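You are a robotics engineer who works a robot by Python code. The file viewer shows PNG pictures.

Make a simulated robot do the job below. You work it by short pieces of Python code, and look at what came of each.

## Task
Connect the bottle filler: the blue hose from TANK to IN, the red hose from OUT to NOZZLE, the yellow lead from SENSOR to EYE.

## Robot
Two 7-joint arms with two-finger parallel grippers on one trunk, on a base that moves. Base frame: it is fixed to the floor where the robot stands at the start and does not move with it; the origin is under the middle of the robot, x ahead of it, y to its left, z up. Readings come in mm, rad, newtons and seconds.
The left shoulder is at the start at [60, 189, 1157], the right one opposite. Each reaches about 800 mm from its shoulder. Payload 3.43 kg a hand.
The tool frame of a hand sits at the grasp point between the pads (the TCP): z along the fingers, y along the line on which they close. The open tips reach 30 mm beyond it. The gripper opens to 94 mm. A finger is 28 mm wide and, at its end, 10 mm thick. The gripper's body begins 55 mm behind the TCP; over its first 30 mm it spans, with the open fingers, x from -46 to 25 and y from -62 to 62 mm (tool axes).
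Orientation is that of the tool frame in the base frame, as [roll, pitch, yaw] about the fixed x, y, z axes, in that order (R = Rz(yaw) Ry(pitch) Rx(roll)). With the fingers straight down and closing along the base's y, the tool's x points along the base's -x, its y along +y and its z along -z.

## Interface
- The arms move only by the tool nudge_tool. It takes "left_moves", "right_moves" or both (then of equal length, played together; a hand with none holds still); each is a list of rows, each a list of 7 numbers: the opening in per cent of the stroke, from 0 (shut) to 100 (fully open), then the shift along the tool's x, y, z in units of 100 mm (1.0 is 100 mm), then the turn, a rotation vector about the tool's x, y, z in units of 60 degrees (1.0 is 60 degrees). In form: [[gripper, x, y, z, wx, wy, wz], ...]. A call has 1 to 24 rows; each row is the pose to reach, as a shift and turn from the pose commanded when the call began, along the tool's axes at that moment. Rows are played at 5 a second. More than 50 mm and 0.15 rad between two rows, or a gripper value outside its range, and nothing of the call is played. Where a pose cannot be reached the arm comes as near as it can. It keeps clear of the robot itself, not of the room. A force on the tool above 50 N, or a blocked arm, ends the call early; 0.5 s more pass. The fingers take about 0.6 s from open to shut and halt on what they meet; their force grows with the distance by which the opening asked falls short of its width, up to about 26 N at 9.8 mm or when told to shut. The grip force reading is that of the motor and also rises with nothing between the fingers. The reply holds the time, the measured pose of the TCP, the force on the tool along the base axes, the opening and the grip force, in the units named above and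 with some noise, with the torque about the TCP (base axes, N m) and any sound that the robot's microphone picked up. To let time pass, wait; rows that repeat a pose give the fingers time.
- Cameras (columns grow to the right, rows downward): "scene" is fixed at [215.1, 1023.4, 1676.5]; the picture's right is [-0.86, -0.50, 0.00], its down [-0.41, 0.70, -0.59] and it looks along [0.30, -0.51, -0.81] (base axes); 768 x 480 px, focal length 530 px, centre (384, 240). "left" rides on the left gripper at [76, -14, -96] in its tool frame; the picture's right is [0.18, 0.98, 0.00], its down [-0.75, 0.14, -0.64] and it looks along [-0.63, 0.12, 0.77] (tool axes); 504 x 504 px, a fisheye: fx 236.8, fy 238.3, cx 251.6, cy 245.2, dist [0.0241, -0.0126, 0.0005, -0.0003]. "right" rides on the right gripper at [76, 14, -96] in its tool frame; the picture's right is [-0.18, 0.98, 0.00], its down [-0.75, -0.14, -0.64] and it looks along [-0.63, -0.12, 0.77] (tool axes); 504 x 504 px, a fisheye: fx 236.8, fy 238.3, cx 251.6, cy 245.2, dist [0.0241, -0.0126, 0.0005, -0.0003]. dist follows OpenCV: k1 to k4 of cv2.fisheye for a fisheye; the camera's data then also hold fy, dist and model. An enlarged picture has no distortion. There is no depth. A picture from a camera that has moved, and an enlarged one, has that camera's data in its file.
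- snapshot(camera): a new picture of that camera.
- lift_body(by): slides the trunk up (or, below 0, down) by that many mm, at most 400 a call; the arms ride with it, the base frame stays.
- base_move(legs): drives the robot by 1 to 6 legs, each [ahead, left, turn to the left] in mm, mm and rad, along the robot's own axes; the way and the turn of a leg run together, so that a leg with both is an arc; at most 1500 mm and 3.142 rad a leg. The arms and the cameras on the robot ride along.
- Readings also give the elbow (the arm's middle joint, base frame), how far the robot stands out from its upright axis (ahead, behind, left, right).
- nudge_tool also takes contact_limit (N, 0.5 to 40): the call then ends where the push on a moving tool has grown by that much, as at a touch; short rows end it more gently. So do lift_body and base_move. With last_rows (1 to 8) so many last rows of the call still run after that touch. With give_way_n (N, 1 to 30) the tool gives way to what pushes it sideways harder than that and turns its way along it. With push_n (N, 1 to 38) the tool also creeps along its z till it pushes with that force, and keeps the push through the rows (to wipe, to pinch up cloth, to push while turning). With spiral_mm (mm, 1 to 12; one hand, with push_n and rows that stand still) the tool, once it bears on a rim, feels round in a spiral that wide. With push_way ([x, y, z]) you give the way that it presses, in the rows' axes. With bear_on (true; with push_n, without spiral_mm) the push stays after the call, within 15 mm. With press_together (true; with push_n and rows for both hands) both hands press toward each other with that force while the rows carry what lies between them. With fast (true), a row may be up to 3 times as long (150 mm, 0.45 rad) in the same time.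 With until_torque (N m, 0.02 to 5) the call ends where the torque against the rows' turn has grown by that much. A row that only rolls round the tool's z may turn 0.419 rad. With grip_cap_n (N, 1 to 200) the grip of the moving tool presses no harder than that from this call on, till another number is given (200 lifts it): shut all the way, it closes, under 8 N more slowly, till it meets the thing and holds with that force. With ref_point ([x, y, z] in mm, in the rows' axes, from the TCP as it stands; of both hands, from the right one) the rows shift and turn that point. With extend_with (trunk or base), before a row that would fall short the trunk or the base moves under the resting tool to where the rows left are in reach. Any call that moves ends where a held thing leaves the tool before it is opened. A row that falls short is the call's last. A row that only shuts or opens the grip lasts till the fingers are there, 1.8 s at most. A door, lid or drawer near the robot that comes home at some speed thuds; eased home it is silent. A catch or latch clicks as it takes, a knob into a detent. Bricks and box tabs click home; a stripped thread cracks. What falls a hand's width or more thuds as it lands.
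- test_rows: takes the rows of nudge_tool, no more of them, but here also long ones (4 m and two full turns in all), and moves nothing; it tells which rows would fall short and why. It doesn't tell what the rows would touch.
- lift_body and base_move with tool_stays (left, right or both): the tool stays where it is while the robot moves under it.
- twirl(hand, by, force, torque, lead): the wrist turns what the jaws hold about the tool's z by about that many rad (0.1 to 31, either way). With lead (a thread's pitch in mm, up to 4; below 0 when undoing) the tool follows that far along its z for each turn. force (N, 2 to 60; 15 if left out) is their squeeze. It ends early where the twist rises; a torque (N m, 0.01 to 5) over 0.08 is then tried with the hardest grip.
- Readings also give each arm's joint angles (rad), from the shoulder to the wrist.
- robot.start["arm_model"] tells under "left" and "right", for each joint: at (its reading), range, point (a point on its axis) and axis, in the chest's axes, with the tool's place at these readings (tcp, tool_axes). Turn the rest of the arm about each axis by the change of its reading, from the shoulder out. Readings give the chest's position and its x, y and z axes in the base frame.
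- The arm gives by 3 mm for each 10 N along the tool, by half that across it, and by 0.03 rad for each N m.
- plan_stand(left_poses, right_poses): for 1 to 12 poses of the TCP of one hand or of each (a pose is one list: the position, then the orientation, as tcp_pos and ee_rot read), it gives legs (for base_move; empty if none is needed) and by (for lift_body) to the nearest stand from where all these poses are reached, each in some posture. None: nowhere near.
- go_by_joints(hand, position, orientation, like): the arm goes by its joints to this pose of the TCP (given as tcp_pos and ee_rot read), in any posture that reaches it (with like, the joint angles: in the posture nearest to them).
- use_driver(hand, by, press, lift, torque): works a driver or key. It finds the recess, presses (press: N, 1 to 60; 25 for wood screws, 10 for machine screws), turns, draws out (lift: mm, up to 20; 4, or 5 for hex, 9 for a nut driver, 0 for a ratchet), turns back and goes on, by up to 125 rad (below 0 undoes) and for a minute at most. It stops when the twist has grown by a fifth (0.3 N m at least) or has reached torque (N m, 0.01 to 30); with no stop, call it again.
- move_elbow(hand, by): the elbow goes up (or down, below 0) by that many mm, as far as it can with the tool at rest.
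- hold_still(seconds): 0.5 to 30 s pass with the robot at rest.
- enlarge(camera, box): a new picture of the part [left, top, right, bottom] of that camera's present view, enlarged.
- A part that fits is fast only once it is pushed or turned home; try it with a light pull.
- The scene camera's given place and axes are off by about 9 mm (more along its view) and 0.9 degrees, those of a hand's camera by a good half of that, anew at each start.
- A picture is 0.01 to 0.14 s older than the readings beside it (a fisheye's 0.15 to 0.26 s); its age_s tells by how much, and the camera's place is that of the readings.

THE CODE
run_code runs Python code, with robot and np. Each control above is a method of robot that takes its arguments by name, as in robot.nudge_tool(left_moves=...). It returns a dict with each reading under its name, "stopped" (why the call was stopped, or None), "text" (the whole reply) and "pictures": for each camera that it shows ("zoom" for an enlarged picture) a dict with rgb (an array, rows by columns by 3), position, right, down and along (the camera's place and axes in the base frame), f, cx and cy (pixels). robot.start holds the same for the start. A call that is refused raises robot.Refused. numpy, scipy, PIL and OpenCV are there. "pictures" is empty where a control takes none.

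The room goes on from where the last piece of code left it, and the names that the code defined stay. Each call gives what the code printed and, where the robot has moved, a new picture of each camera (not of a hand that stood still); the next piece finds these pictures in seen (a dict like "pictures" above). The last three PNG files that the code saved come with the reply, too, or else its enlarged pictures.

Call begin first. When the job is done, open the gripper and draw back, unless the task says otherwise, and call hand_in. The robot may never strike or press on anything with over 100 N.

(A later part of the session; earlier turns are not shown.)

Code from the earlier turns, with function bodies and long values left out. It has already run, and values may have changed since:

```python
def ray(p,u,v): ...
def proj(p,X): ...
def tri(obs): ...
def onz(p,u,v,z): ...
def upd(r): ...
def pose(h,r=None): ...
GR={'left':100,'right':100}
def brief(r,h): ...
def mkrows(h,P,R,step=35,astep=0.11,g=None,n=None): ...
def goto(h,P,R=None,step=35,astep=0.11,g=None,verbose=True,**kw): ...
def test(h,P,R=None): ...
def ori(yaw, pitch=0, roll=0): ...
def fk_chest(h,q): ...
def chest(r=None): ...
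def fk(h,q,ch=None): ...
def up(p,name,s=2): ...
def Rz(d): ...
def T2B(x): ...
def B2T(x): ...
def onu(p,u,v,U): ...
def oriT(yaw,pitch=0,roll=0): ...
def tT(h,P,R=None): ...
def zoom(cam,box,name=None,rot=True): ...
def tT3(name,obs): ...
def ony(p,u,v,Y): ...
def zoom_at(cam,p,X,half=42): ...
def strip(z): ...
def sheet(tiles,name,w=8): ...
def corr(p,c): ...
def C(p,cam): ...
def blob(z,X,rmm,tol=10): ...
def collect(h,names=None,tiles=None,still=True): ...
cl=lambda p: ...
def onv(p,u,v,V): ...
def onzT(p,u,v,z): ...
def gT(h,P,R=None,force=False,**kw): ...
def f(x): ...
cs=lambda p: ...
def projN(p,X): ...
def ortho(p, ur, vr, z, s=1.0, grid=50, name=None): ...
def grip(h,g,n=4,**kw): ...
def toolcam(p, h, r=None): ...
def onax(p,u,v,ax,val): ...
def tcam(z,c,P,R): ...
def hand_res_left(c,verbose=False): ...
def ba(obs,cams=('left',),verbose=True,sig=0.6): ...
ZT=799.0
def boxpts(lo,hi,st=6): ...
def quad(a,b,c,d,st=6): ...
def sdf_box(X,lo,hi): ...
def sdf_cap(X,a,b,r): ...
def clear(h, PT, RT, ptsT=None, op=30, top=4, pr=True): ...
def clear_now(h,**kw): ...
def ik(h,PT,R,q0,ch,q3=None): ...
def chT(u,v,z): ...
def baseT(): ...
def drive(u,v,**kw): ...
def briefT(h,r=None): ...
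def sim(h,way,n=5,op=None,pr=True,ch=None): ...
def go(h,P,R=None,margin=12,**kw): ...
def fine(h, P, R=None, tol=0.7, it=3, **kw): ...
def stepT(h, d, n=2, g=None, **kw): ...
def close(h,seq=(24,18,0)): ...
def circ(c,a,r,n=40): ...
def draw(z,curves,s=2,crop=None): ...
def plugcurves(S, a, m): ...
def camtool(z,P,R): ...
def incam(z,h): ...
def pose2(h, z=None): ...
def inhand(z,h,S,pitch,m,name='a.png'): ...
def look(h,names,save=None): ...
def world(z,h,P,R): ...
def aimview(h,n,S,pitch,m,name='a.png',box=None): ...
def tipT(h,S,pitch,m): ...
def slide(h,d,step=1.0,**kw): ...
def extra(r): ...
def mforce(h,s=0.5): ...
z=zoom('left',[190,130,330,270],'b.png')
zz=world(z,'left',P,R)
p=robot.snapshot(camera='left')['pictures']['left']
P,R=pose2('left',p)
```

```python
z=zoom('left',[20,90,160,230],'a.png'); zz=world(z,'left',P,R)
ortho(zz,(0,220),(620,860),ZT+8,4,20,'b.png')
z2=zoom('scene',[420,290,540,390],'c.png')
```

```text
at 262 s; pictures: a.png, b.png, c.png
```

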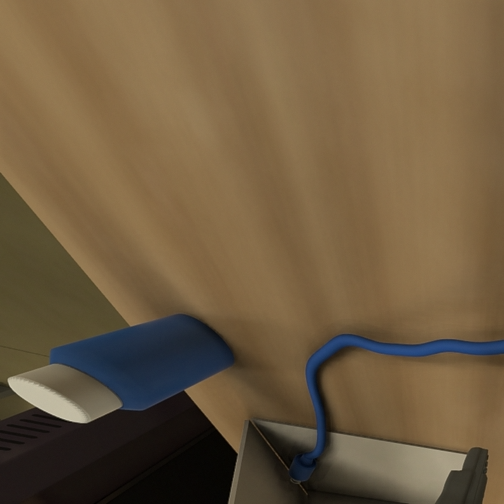

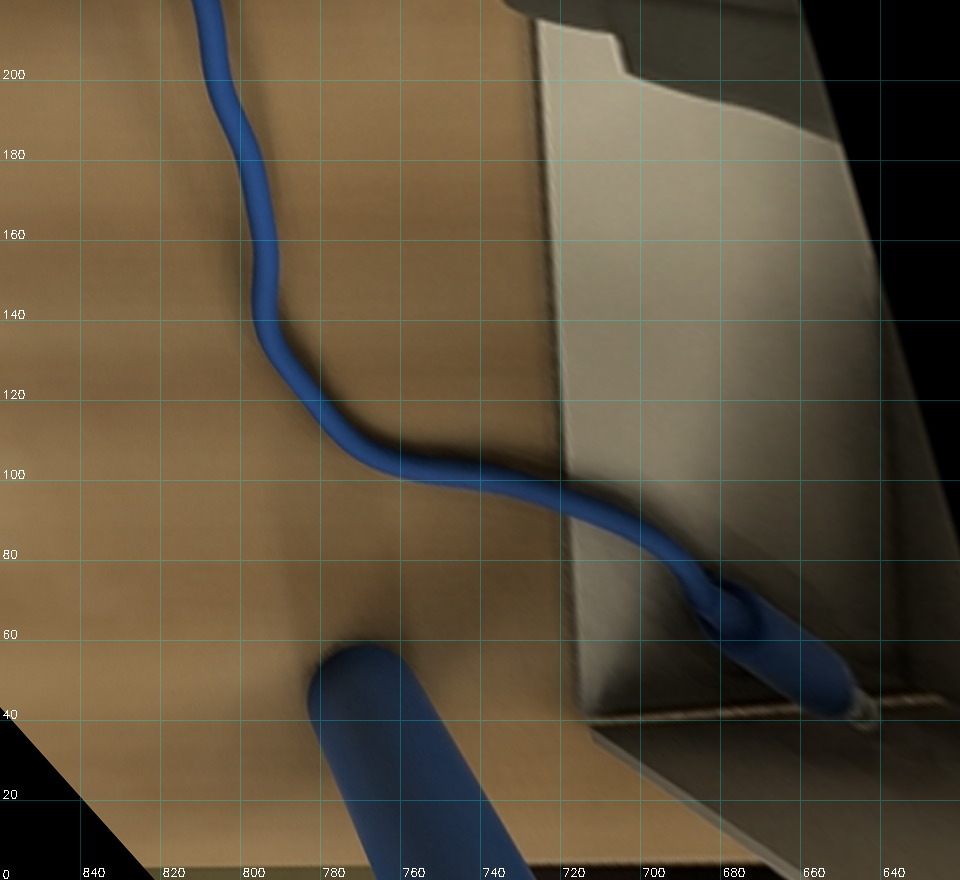

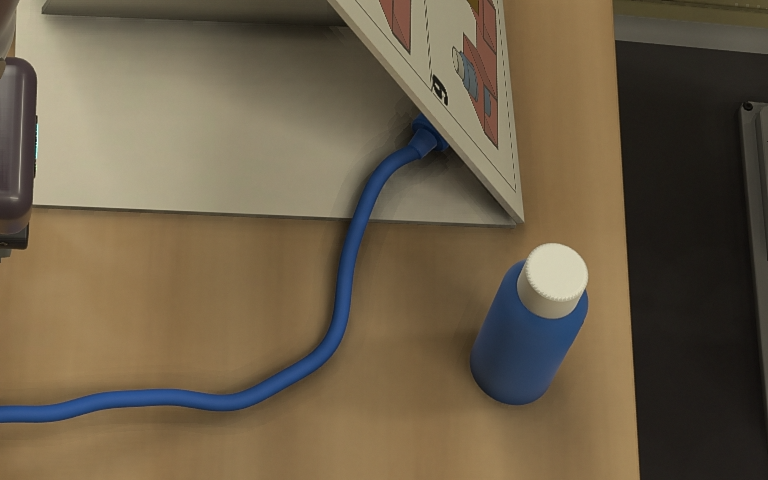

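```python
go('left',[240,820,960],oriT(-90,10),step=20)
drive(-220,640,tool_stays='left'); briefT('left')
go('left',[150,810,960],oriT(-115,10),step=20,astep=0.09)
drive(-360,645,tool_stays='left'); briefT('left')
sim('left',[([125,790,900],oriT(-140,10)),([122,784,833],oriT(-140,10)),([190,850,840],oriT(-140,10)),([170,880,980],oriT(-140,10)),([130,900,860],oriT(-160,10))],op=30)
go('left',[128,792,900],oriT(-140,10),step=20,astep=0.09,g=34)
r=upd(robot.hold_still(seconds=0.5))
p=robot.snapshot(camera='left')['pictures']['left']; P,R=pose2('left',p)
ortho(world(p,'left',P,R),(0,260),(620,920),ZT+4,3,20,'a.png');
```

```text
left t 263.1 stop None T [239.5 820.  959.9] x [-0.001  0.985 -0.17 ] z [ 0.004 -0.17  -0.985] F [-0.4 -0.8 -0.3] open 56.0 ff 0.2
   q [0.56, 0.52, 0.45, 1.77, 0.3, 0.52, -2.4] elb [ 120.  781. 1398.] cz 1196.7 [(60, 'finger', 'tank'), (61, 'body', 'tank'), (67, 'finger', 'pump')]
base None [-217.7  639.7   -0.4] [511.0, 264.0, 302.0, 523.0]
left t 267.7 stop None T [239.6 819.5 959.9] x [-0.001  0.986 -0.169] z [ 0.003 -0.169 -0.986] F [-0.3 -0.3 -0.3] open 56.0 ff 0.0
   q [0.07, 0.6, 0.39, 1.66, 0.35, 0.52, -1.94] elb [  82.  842. 1386.] cz 1197.0 [(60, 'finger', 'tank'), (61, 'body', 'tank'), (67, 'finger', 'pump')]
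left t 269.6 stop None T [150.4 809.  959. ] x [ 0.413  0.894 -0.175] z [-0.071 -0.16  -0.985] F [-0.   0.7  0.5] open 56.0 ff 0.1
   q [0.04, 0.39, 0.56, 1.89, 0.4, 0.42, -2.42] elb [  49.  835. 1410.] cz 1197.0 [(52, 'block', 'sign'), (63, 'body', 'sign'), (74, 'finger', 'sign')]
base None [-363.7  644.5    0.1] [577.0, 248.0, 281.0, 523.0]
left t 272.9 stop None T [151.  810.  960.5] x [ 0.413  0.893 -0.176] z [-0.075 -0.159 -0.984] F [ 0.7 -0.1 -0.3] open 56.0 ff 0.1
   q [0.02, 0.79, 0.31, 1.35, 0.23, 0.78, -2.2] elb [ -33.  837. 1350.] cz 1196.7 [(53, 'block', 'sign'), (64, 'body', 'sign'), (74, 'finger', 'sign')]
 sim [125. 790. 900.] [-0.05, 0.89, 0.37, 1.33, 0.19, 0.69, -2.55] 0.0 [(32, 'body', 'sign'), (40, 'block', 'sign'), (44, 'finger', 'bbottle')]
 sim [122. 784. 833.] [-0.06, 1.06, 0.39, 1.23, 0.21, 0.61, -2.57] 0.0 [(31, 'block', 'bbottle'), (32, 'body', 'sign'), (35, 'block', 'sign')]
 sim [190. 850. 840.] [0.07, 1.3, 0.19, 0.91, 0.13, 0.89, -2.61] 0.0 [(45, 'block', 'bbottle'), (51, 'block', 'sign'), (54, 'body', 'sign')]
 sim [170. 880. 980.] [0.14, 1.08, -0.17, 1.43, 0.11, 0.96, -2.66] 0.1 [(63, 'cam', 'tank'), (81, 'camarm', 'tank'), (92, 'body', 'tank')]
 sim [130. 900. 860.] [0.17, 1.11, 0.19, 1.29, 0.05, 0.71, -3.0] 0.1 [(94, 'cam', 'tank'), (107, 'block', 'bbottle'), (110, 'body', 'bbottle')]
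left t 274.5 stop None T [129.1 791.5 899.3] x [ 0.756  0.632 -0.17 ] z [-0.133 -0.106 -0.985] F [0.1 0.4 0.4] open 32.0 ff 0.0
   q [-0.05, 0.89, 0.37, 1.32, 0.18, 0.69, -2.55] elb [ -17.  820. 1313.] cz 1196.1 [(34, 'body', 'sign'), (40, 'block', 'sign'), (48, 'finger', 'bbottle')]
at 275 s; pictures: scene, right, left, a.png
```

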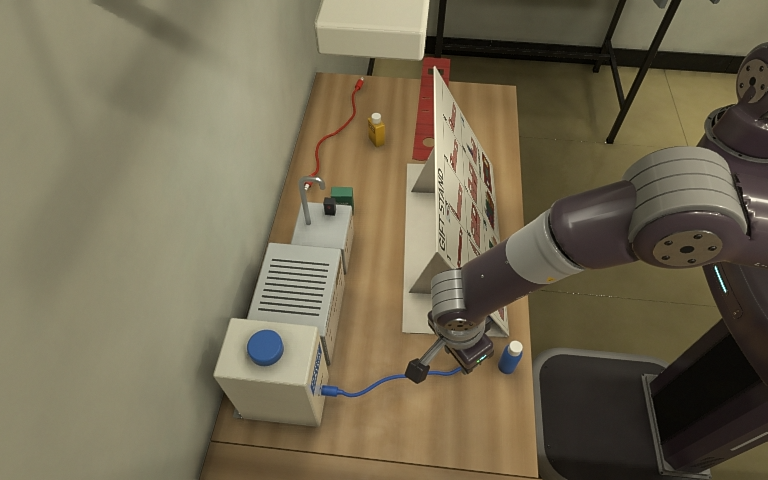

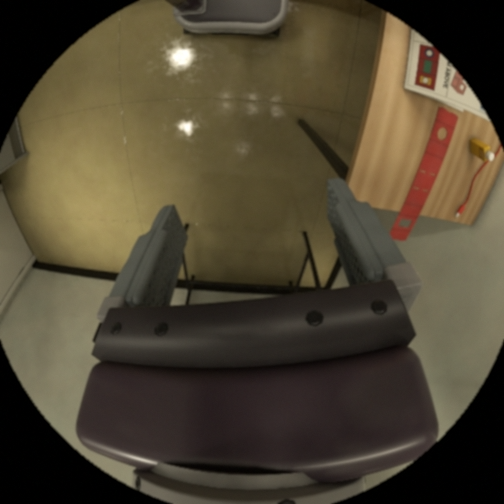

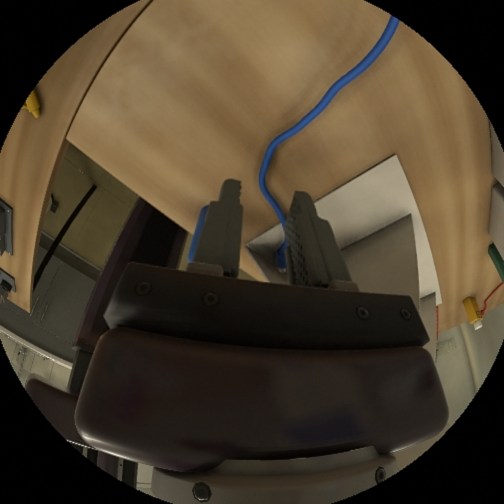

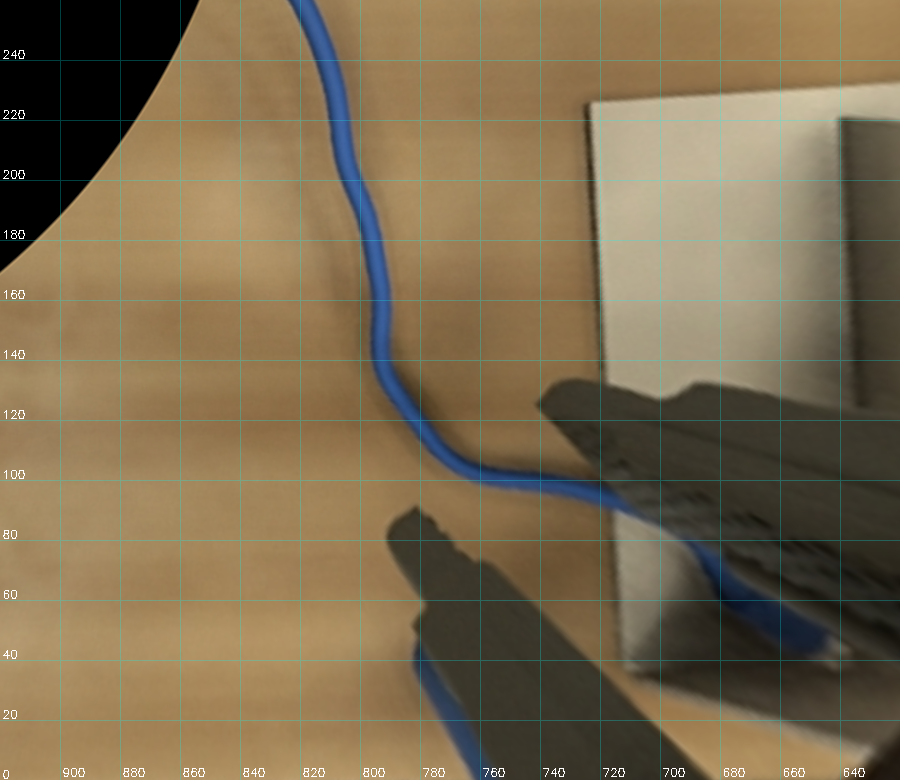

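```python
go('left',[121,782,850],oriT(-141,4),step=15,g=28)
fine('left',[120,781.5,838],oriT(-141,4))
r=slide('left',[0,0,-6.5],step=1,contact_limit=4); F=mforce('left'); print(F)
if F[2]>1.5: slide('left',[0,0,1])
close('left',(15,0))
z=zoom('left',[200,140,330,270],'a.png')
r=slide('left',[35,8,4],step=3,contact_limit=5); print(mforce('left'))
r=slide('left',[30,40,4],step=4,contact_limit=5); print(mforce('left')); briefT('left')
```

```text
left t 276.3 stop None T [119.9 782.2 850.2] x [ 0.778  0.624 -0.072] z [-0.054 -0.048 -0.997] F [-0.3  0.3 -0.8] open 25.9 ff 0.1
   q [-0.1, 0.94, 0.44, 1.33, 0.12, 0.48, -2.48] elb [ -12.  804. 1286.] cz 1196.1 [(21, 'body', 'sign'), (28, 'block', 'sign'), (33, 'block', 'bbottle')]
left t 278.4 stop None T [119.5 781.8 839. ] x [ 0.777  0.626 -0.067] z [-0.052 -0.042 -0.998] F [0.1 0.2 0.2] open 25.9 ff 0.1
   q [-0.1, 0.97, 0.44, 1.31, 0.1, 0.47, -2.46] elb [ -10.  803. 1277.] cz 1196.1 [(20, 'body', 'sign'), (25, 'block', 'bbottle'), (27, 'block', 'sign')]
[-0.248  0.06  -0.14 ]
F [0.622 0.152 0.25 ]
left t 283.5 stop None T [118.5 782.5 833.3] x [ 0.777  0.626 -0.067] z [-0.054 -0.04  -0.998] F [ 0.7  1.2 -0.6] open 5.5 ff 26.0
   q [-0.1, 0.99, 0.44, 1.3, 0.1, 0.46, -2.46] elb [  -8.  802. 1271.] cz 1196.1 [(22, 'block', 'bbottle'), (22, 'body', 'sign'), (28, 'block', 'sign')]
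[-0.473 -0.354  0.11 ]
[-0.733 -0.63   0.23 ]
left t 290.6 stop None T [184.2 828.9 841.5] x [ 0.778  0.626 -0.061] z [-0.049 -0.036 -0.998] F [-0.5  0.6 -0.1] open 5.5 ff 25.7
   q [0.0, 1.16, 0.3, 1.05, 0.06, 0.68, -2.52] elb [   6.  834. 1243.] cz 1196.1 [(67, 'cam', 'tank'), (74, 'wrist', 'sign'), (78, 'flange', 'sign')]
at 291 s; pictures: scene, left, a.png
```

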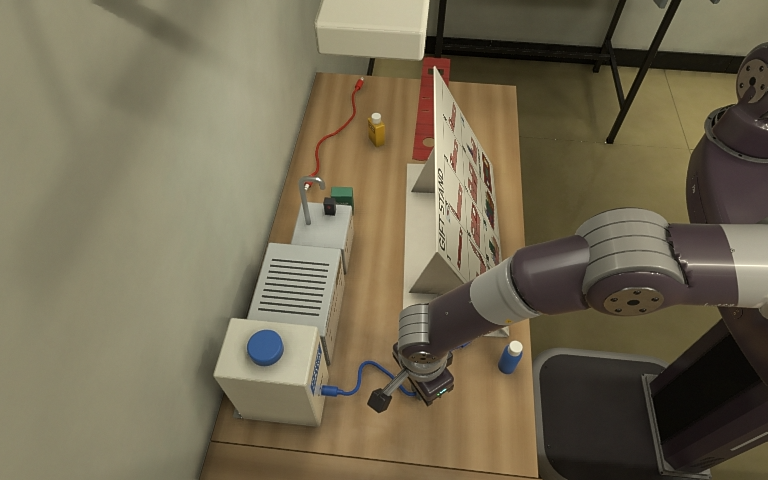

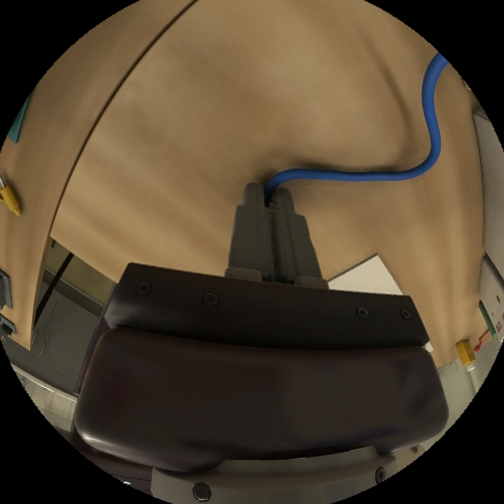

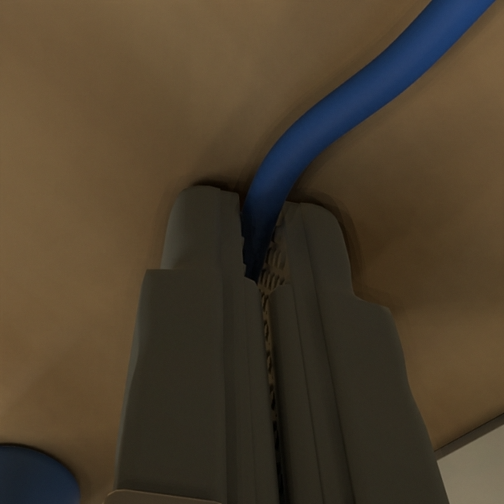

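```python
go('left',[178,935,843],oriT(-141,4),step=6,contact_limit=5); print(mforce('left'))
z=zoom('scene',[380,330,560,470],'a.png')
```

```text
left t 295.5 stop None T [177.8 936.7 841.1] x [ 0.778  0.624 -0.077] z [-0.06  -0.048 -0.997] F [ 0.1 -0.3 -0.5] open 5.4 ff 25.5
   q [0.22, 1.19, 0.27, 1.0, 0.05, 0.74, -2.73] elb [  -2.  901. 1237.] cz 1196.7 [(111, 'body', 'tank'), (114, 'cam', 'tank'), (120, 'flange', 'tank')]
[-0.113  0.041 -0.04 ]
at 296 s; pictures: scene, left, a.png
```

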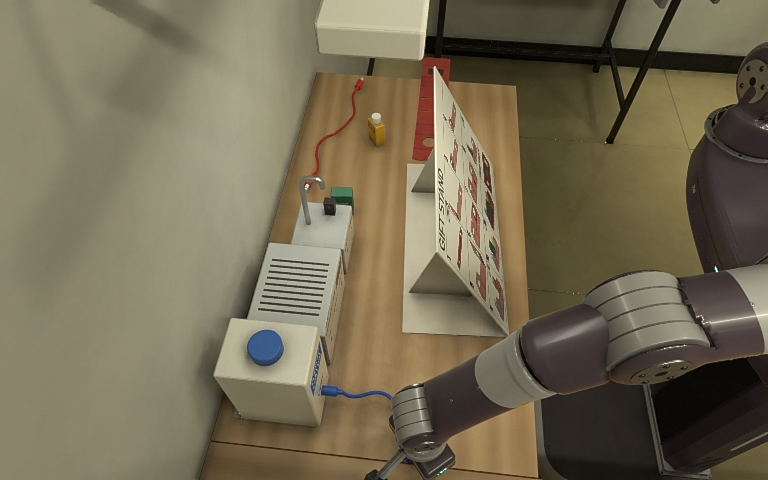

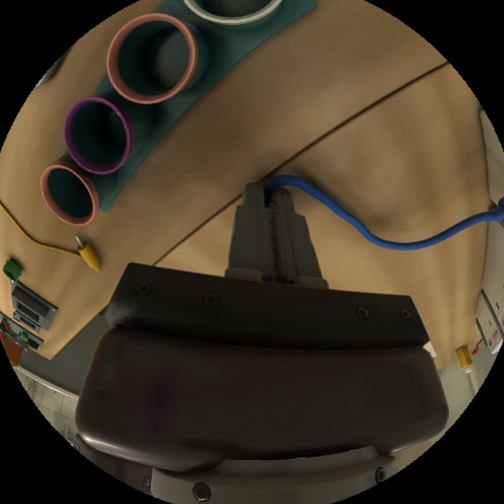

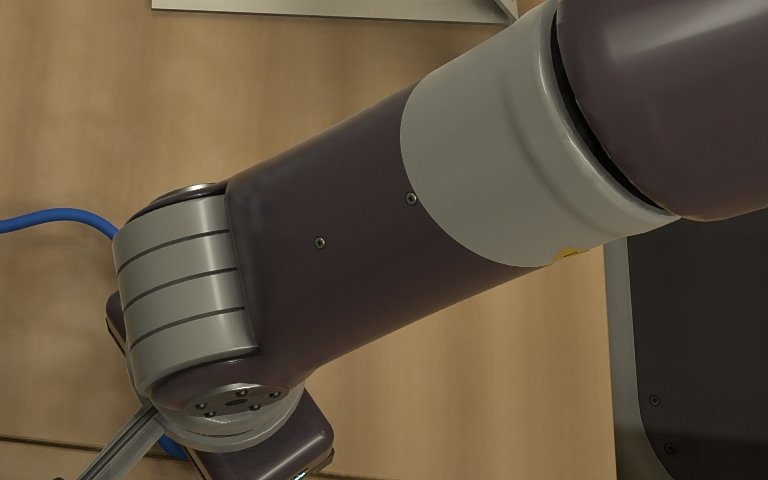

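```python
go('right',[-80,330,1120],oriT(-20,0))
go('right',[-70,600,1060],oriT(45,5))
go('right',[-70,650,1020],oriT(58,8))
z=zoom('right',[170,120,340,290],'a.png')
```

```text
right t 298.3 stop None T [ -81.1  330.7 1121. ] x [-0.939  0.343  0.001] z [-0.001 -0.    -1.   ] F [ 1.1  0.4 -0.6] open 94.1 ff 0.0
   q [0.53, -0.04, 0.16, 2.31, 0.0, 0.71, -0.18] elb [-259.  430. 1509.] cz 1196.7 [(234, 'finger', 'sign'), (236, 'finger', 'gus2'), (264, 'block', 'sign')]
right t 301.1 stop None T [ -69.   600.3 1061.6] x [-0.704 -0.705 -0.083] z [ 0.06   0.057 -0.997] F [-0.2  0.1 -0.3] open 94.1 ff 0.0
   q [-0.54, 0.07, 0.31, 2.3, 0.04, 0.39, -0.28] elb [-213.  509. 1491.] cz 1197.1 [(168, 'finger', 'sign'), (177, 'finger', 'gus1'), (206, 'body', 'sign')]
right t 302.4 stop None T [ -69.7  651.8 1018.3] x [-0.523 -0.84  -0.142] z [ 0.076  0.119 -0.99 ] F [-0.3  0.  -0.4] open 94.1 ff 0.0
   q [-0.66, 0.19, 0.41, 2.2, 0.22, 0.21, -0.56] elb [-183.  549. 1465.] cz 1197.1 [(139, 'finger', 'sign'), (141, 'finger', 'gus1'), (155, 'finger', 'bbottle')]
at 302 s; pictures: scene, right, a.png
```

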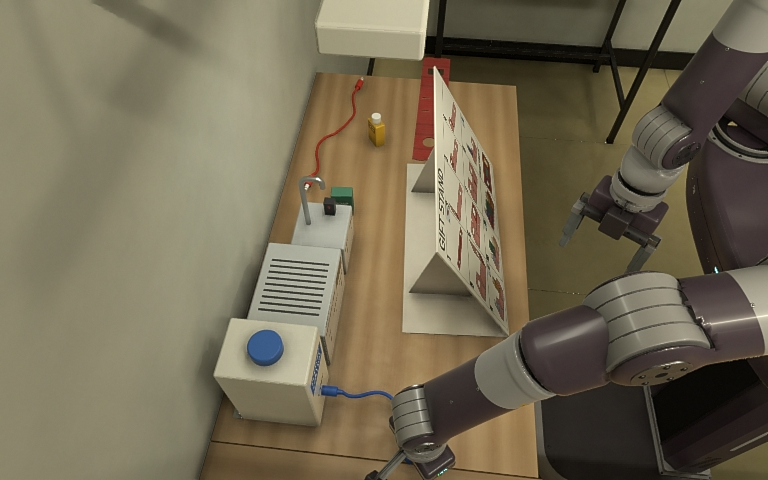

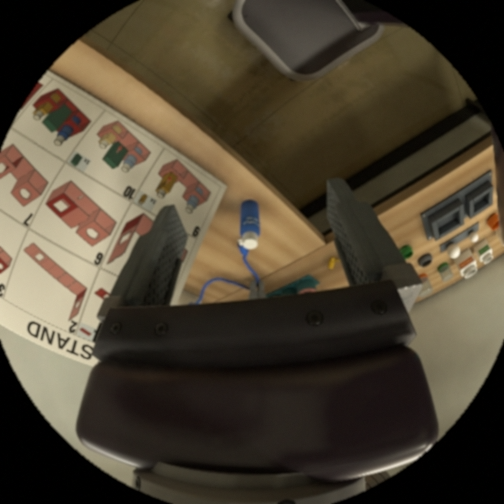

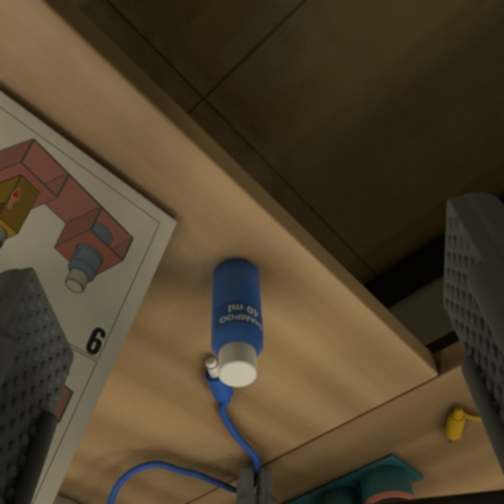

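```python
go('right',[-60,690,1030],oriT(52,14))
r=upd(robot.hold_still(seconds=0.5))
def topview(h,ur,vr,zpl,s=3,grid=20,name='a.png',box=None):
    p=robot.snapshot(camera=h)['pictures'][h]; P,R=pose2(h,p)
    if box is not None: p=zoom(h,box)
    zz=world(p,h,P,R); ortho(zz,ur,vr,zpl,s,grid,name); return zz
zz=topview('right',(-40,240),(700,1020),ZT+8,box=[170,150,340,300])
```

```text
right t 303.2 stop None T [ -59.7  688.8 1030.1] x [-0.598 -0.764 -0.243] z [ 0.148  0.192 -0.97 ] F [-0.7 -0.1 -0.8] open 94.1 ff 0.1
   q [-0.74, 0.2, 0.39, 2.16, 0.29, 0.16, -0.44] elb [-190.  556. 1467.] cz 1198.0 [(136, 'finger', 'sign'), (143, 'finger', 'bbottle'), (144, 'finger', 'gus1')]
at 304 s; pictures: scene, right, a.png
```

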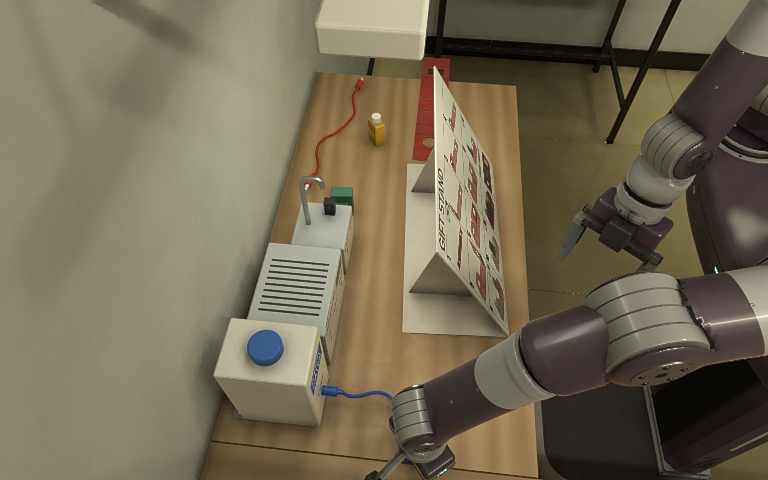

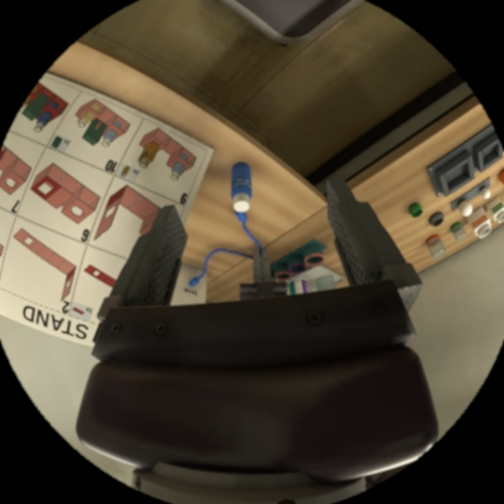

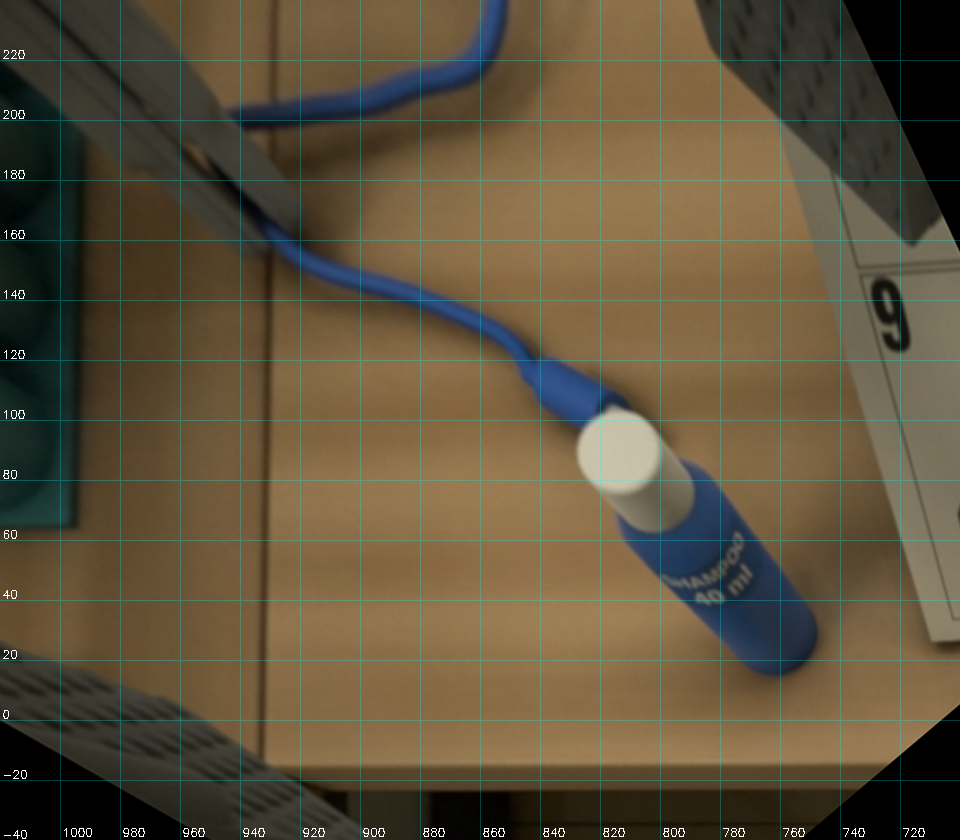

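```python
go('left',[150,962,840],oriT(-143,4),step=6,contact_limit=5); print(mforce('left'))
go('left',[128,962,836],oriT(-146,4),step=5,contact_limit=4); print(mforce('left'))
zz=topview('right',(-40,240),(700,1020),ZT+8,box=[170,150,340,300],name='a.png')
r=slide('left',[0,0,-3],step=1,contact_limit=4); print(mforce('left'))
for g in (8,12,18):
    r=upd(robot.nudge_tool(left_moves=[[g,0,0,0,0,0,0]]*3)); extra(r)
GR['left']=18; print(mforce('left',1.0)); briefT('left')
zz=topview('right',(-40,240),(700,1020),ZT+8,box=[170,150,340,300],name='b.png')
```

```text
left t 306.3 stop None T [150.3 960.  841.5] x [ 0.795  0.603 -0.067] z [-0.053 -0.041 -0.998] F [-0.5 -1.1 -0.6] open 5.5 ff 26.0
   q [0.28, 1.1, 0.35, 1.12, 0.04, 0.64, -2.81] elb [ -10.  919. 1256.] cz 1198.0 [(143, 'body', 'tank'), (148, 'cam', 'tank'), (154, 'flange', 'tank')]
[-0.273 -0.755 -0.01 ]
left t 308.5 stop stopped in row 5 (left hand): the force on the tool changed by as much as was asked; the commanded pose now lies on the row's line, as far along as the tool got T [134.5 962.9 838.9] x [ 0.82   0.568 -0.07 ] z [-0.054 -0.044 -0.998] F [ 2.5 -1.5  0.4] open 5.5 ff 25.6
   q [0.29, 1.06, 0.38, 1.18, 0.04, 0.59, -2.87] elb [ -14.  921. 1262.] cz 1198.0 [(152, 'block', 'bbottle'), (158, 'cam', 'tank'), (159, 'body', 'bbottle')]
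[ 3.013 -1.917  0.91 ]
[ 3.344 -2.225  0.64 ]
[ 1.187 -0.65   0.11 ]
left t 314.5 stop None T [134.7 962.5 836. ] x [ 0.823  0.564 -0.066] z [-0.051 -0.042 -0.998] F [ 0.5 -0.6 -0.1] open 17.3 ff 0.7
   q [0.29, 1.06, 0.39, 1.17, 0.04, 0.58, -2.88] elb [ -14.  922. 1260.] cz 1198.0 [(151, 'block', 'bbottle'), (157, 'cam', 'tank'), (158, 'body', 'bbottle')]
at 315 s; pictures: scene, left, a.png, b.png
```

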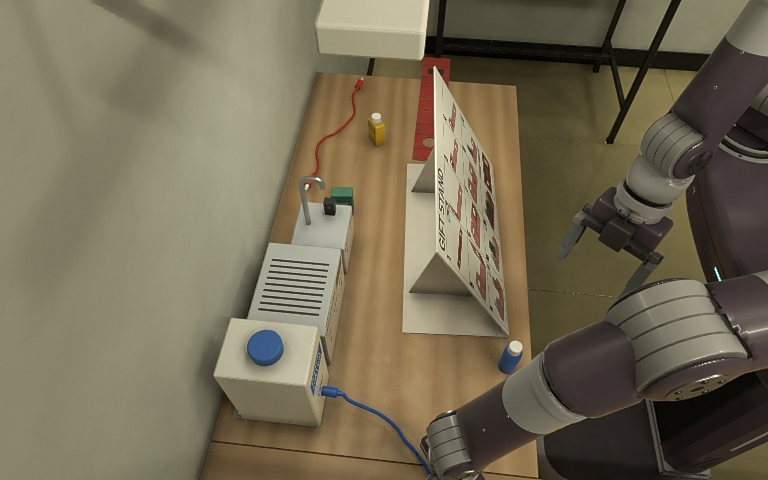

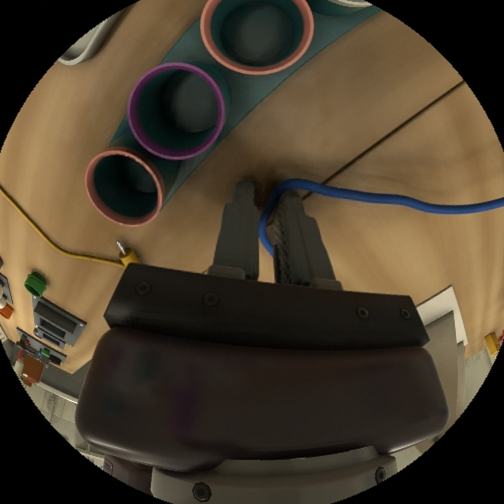

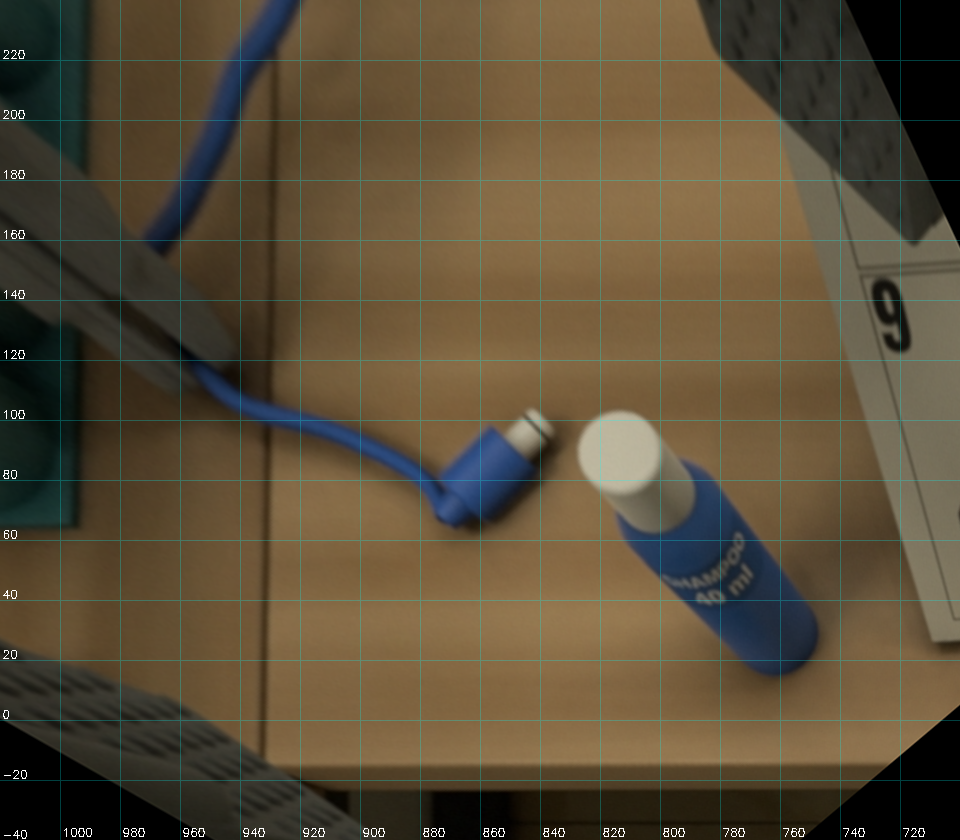

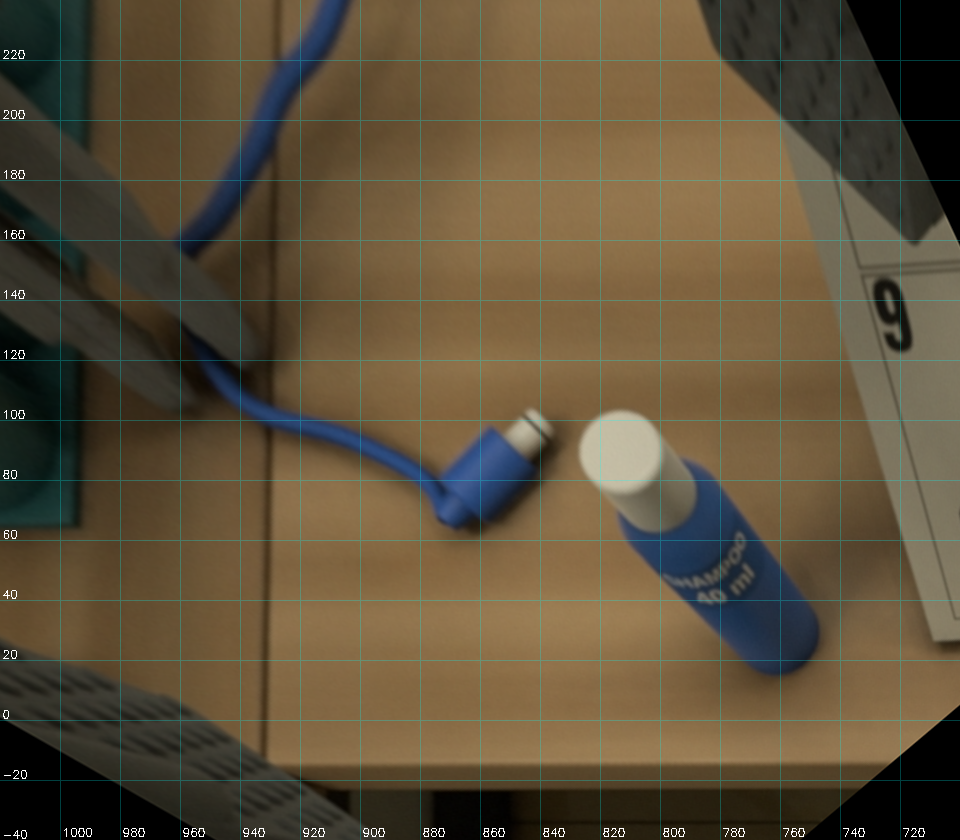

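```python
GR['left']=26
go('left',[136,930,834],oriT(-148,4),step=4,contact_limit=4); print(mforce('left'))
zz=topview('right',(-40,240),(700,1020),ZT+8,box=[170,150,340,300],name='a.png')
go('left',[136,900,834],oriT(-152,4),step=4,contact_limit=4); print(mforce('left'))
zz=topview('right',(-40,240),(700,1020),ZT+8,box=[170,150,340,300],name='b.png')
```

```text
left t 316.8 stop None T [134.6 929.6 833.3] x [ 0.842  0.534 -0.074] z [-0.066 -0.034 -0.997] F [-0.2  0.1  1.2] open 24.0 ff 0.1
   q [0.22, 1.06, 0.4, 1.19, 0.03, 0.57, -2.83] elb [  -9.  901. 1260.] cz 1198.0 [(122, 'block', 'bbottle'), (131, 'body', 'bbottle'), (133, 'cam', 'tank')]
[ 0.235  0.078 -0.15 ]
left t 319.3 stop None T [135.2 899.7 834.3] x [ 0.88   0.47  -0.067] z [-0.06  -0.03  -0.998] F [ 0.1 -0.8  0.1] open 24.0 ff 0.1
   q [0.15, 1.03, 0.41, 1.21, 0.04, 0.54, -2.84] elb [  -7.  881. 1265.] cz 1198.0 [(96, 'block', 'bbottle'), (108, 'body', 'bbottle'), (113, 'cam', 'tank')]
[-0.529  0.025  0.56 ]
at 320 s; pictures: scene, left, a.png, b.png
```

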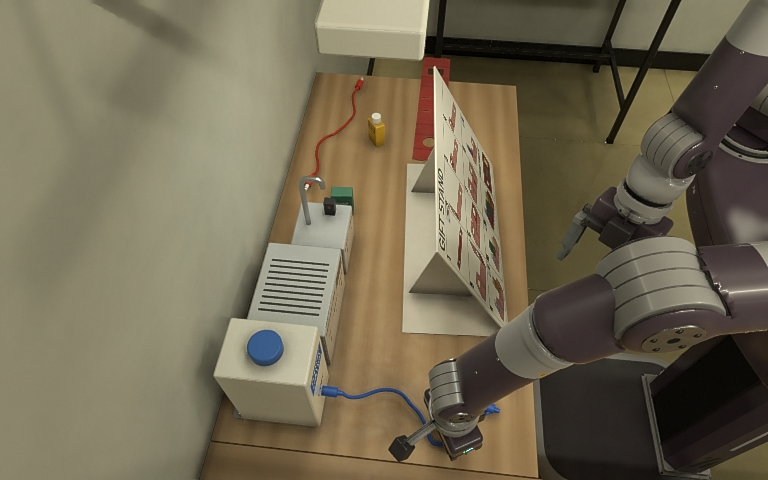

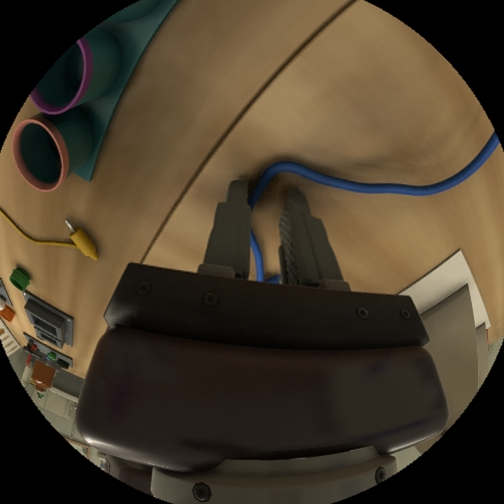

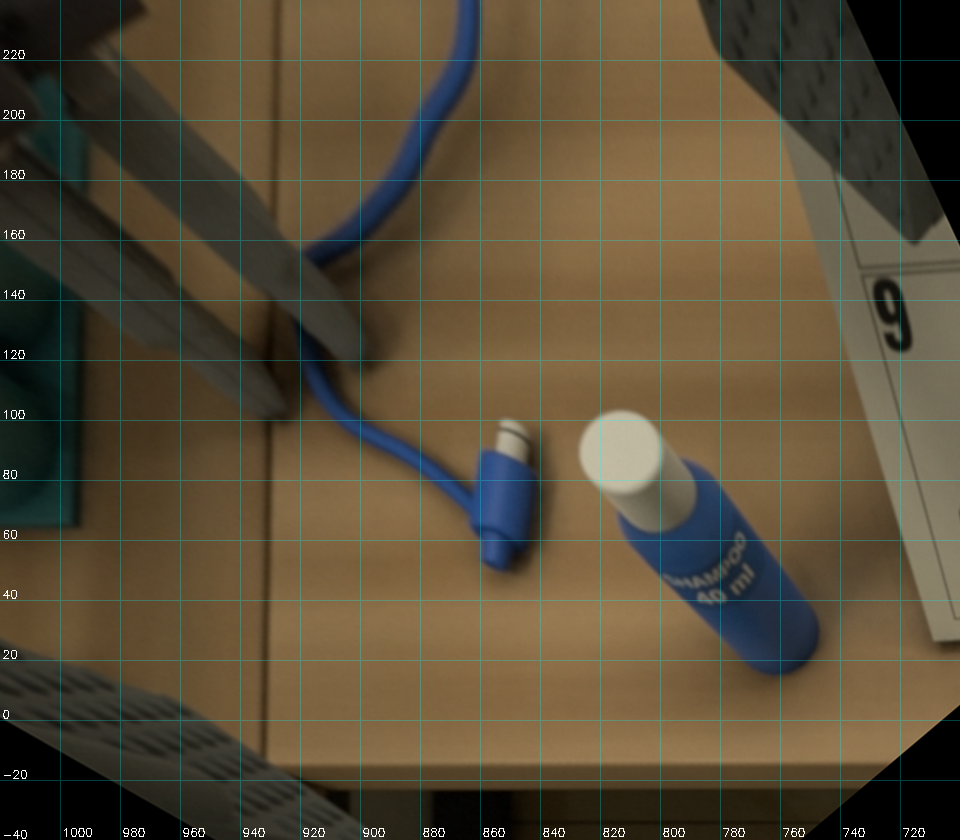

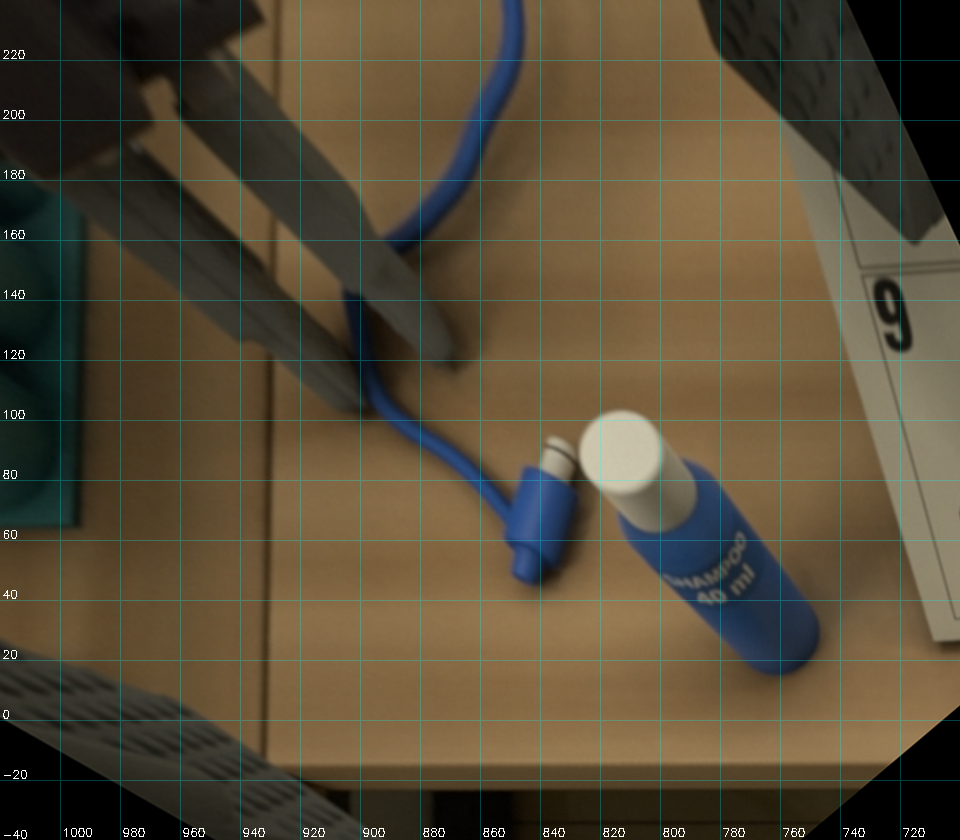

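```python
r=slide('left',[0,12,0],step=3); 
for g in (36,46,56):
    r=upd(robot.nudge_tool(left_moves=[[g,0,0,0,0,0,0]]*3)); extra(r)
GR['left']=56
go('left',[135,912,880],oriT(-152,4),step=8)
go('left',[85,880,930],oriT(-100,8),step=20,astep=0.09)
r=upd(robot.hold_still(seconds=0.5))
zz=topview('left',(-20,240),(740,1020),ZT+8,name='a.png')
```

```text
left t 325.8 stop None T [133.7 914.5 881.2] x [ 0.88   0.471 -0.068] z [-0.06  -0.032 -0.998] F [-0.5  0.3  0.8] open 52.9 ff 0.1
   q [0.18, 0.91, 0.41, 1.29, 0.04, 0.6, -2.87] elb [ -19.  888. 1302.] cz 1198.0 [(121, 'block', 'bbottle'), (121, 'cam', 'tank'), (124, 'finger', 'bbottle')]
left t 328.4 stop None T [ 85.1 877.7 929.7] x [ 0.173  0.975 -0.141] z [-0.025 -0.138 -0.99 ] F [ 0.  -0.1 -0.5] open 52.9 ff 0.1
   q [0.18, 0.63, 0.49, 1.58, 0.28, 0.5, -2.17] elb [ -55.  880. 1363.] cz 1197.1 [(83, 'finger', 'bbottle'), (123, 'block', 'bbottle'), (129, 'block', 'sign')]
at 329 s; pictures: scene, left, a.png
```

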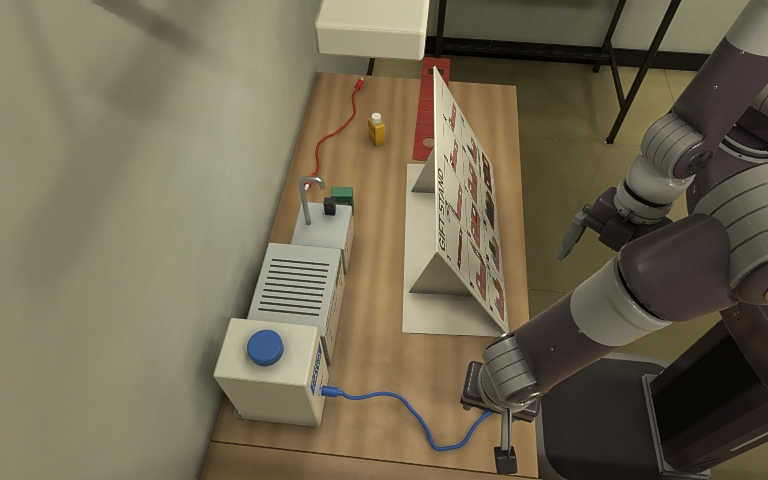

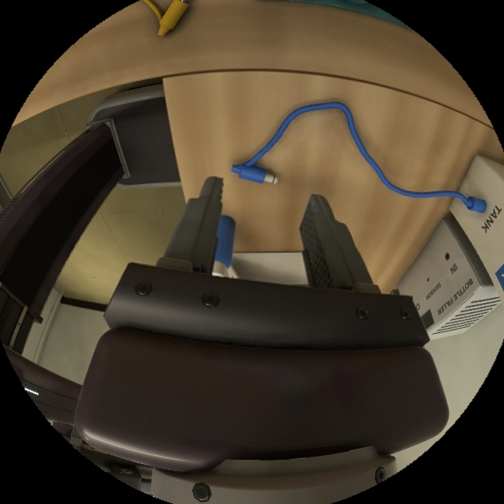

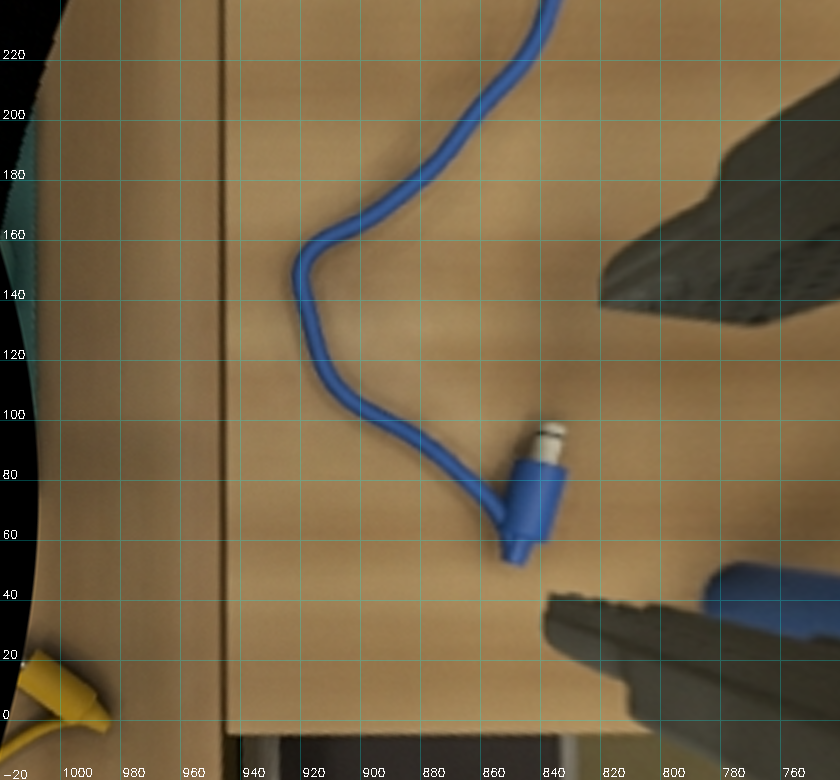

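```python
go('right',[-110,560,1080],oriT(40,5))
go('left',[110,858,930],oriT(-45,0),step=20,astep=0.1,g=0)
go('left',[108,857,880],oriT(0,0),step=20,astep=0.1)
r=upd(robot.hold_still(seconds=0.5))
zz=topview('left',(20,160),(780,920),ZT+8,s=6,grid=10,name='a.png',box=[150,60,330,240])
sim('left',[([108,857,834],oriT(0,0)),([92,828,834],oriT(0,0))])
```

```text
right t 330.5 stop None T [-109.9  559.8 1081. ] x [-0.763 -0.641 -0.087] z [ 0.066  0.056 -0.996] F [-0.2 -0.8  1.1] open 94.1 ff 0.0
   q [-0.48, -0.12, 0.26, 2.5, 0.05, 0.41, -0.26] elb [-267.  474. 1507.] cz 1197.1 [(218, 'finger', 'sign'), (238, 'finger', 'gus1'), (256, 'body', 'sign')]
left t 332.9 stop None T [112.1 858.5 930.7] x [-0.705  0.709 -0.005] z [ 0.004 -0.003 -1.   ] F [-0.7 -0.3 -0.1] open 0.3 ff 19.7
   q [0.06, 0.68, 0.42, 1.56, 0.0, 0.47, -0.86] elb [ -45.  849. 1361.] cz 1197.1 [(86, 'finger', 'bbottle'), (97, 'block', 'sign'), (101, 'body', 'sign')]
left t 334.9 stop None T [107.  856.5 877.6] x [-1.    -0.003  0.007] z [-0.007  0.004 -1.   ] F [-0.4 -1.   0.5] open 0.3 ff 19.6
   q [0.05, 0.8, 0.46, 1.5, -0.01, 0.39, -0.04] elb [ -27.  849. 1323.] cz 1197.1 [(63, 'body', 'bbottle'), (69, 'finger', 'bbottle'), (83, 'cam', 'bbottle')]
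 sim [108. 857. 834.] [0.05, 0.94, 0.47, 1.4, 0.0, 0.33, -0.06] 0.0 [(41, 'body', 'bbottle'), (48, 'cam', 'bbottle'), (65, 'finger', 'bbottle')]
 sim [ 92. 828. 834.] [-0.02, 0.9, 0.5, 1.46, 0.0, 0.28, 0.01] 0.0 [(16, 'body', 'bbottle'), (32, 'cam', 'bbottle'), (34, 'finger', 'bbottle')]
at 335 s; pictures: scene, right, left, a.png
```

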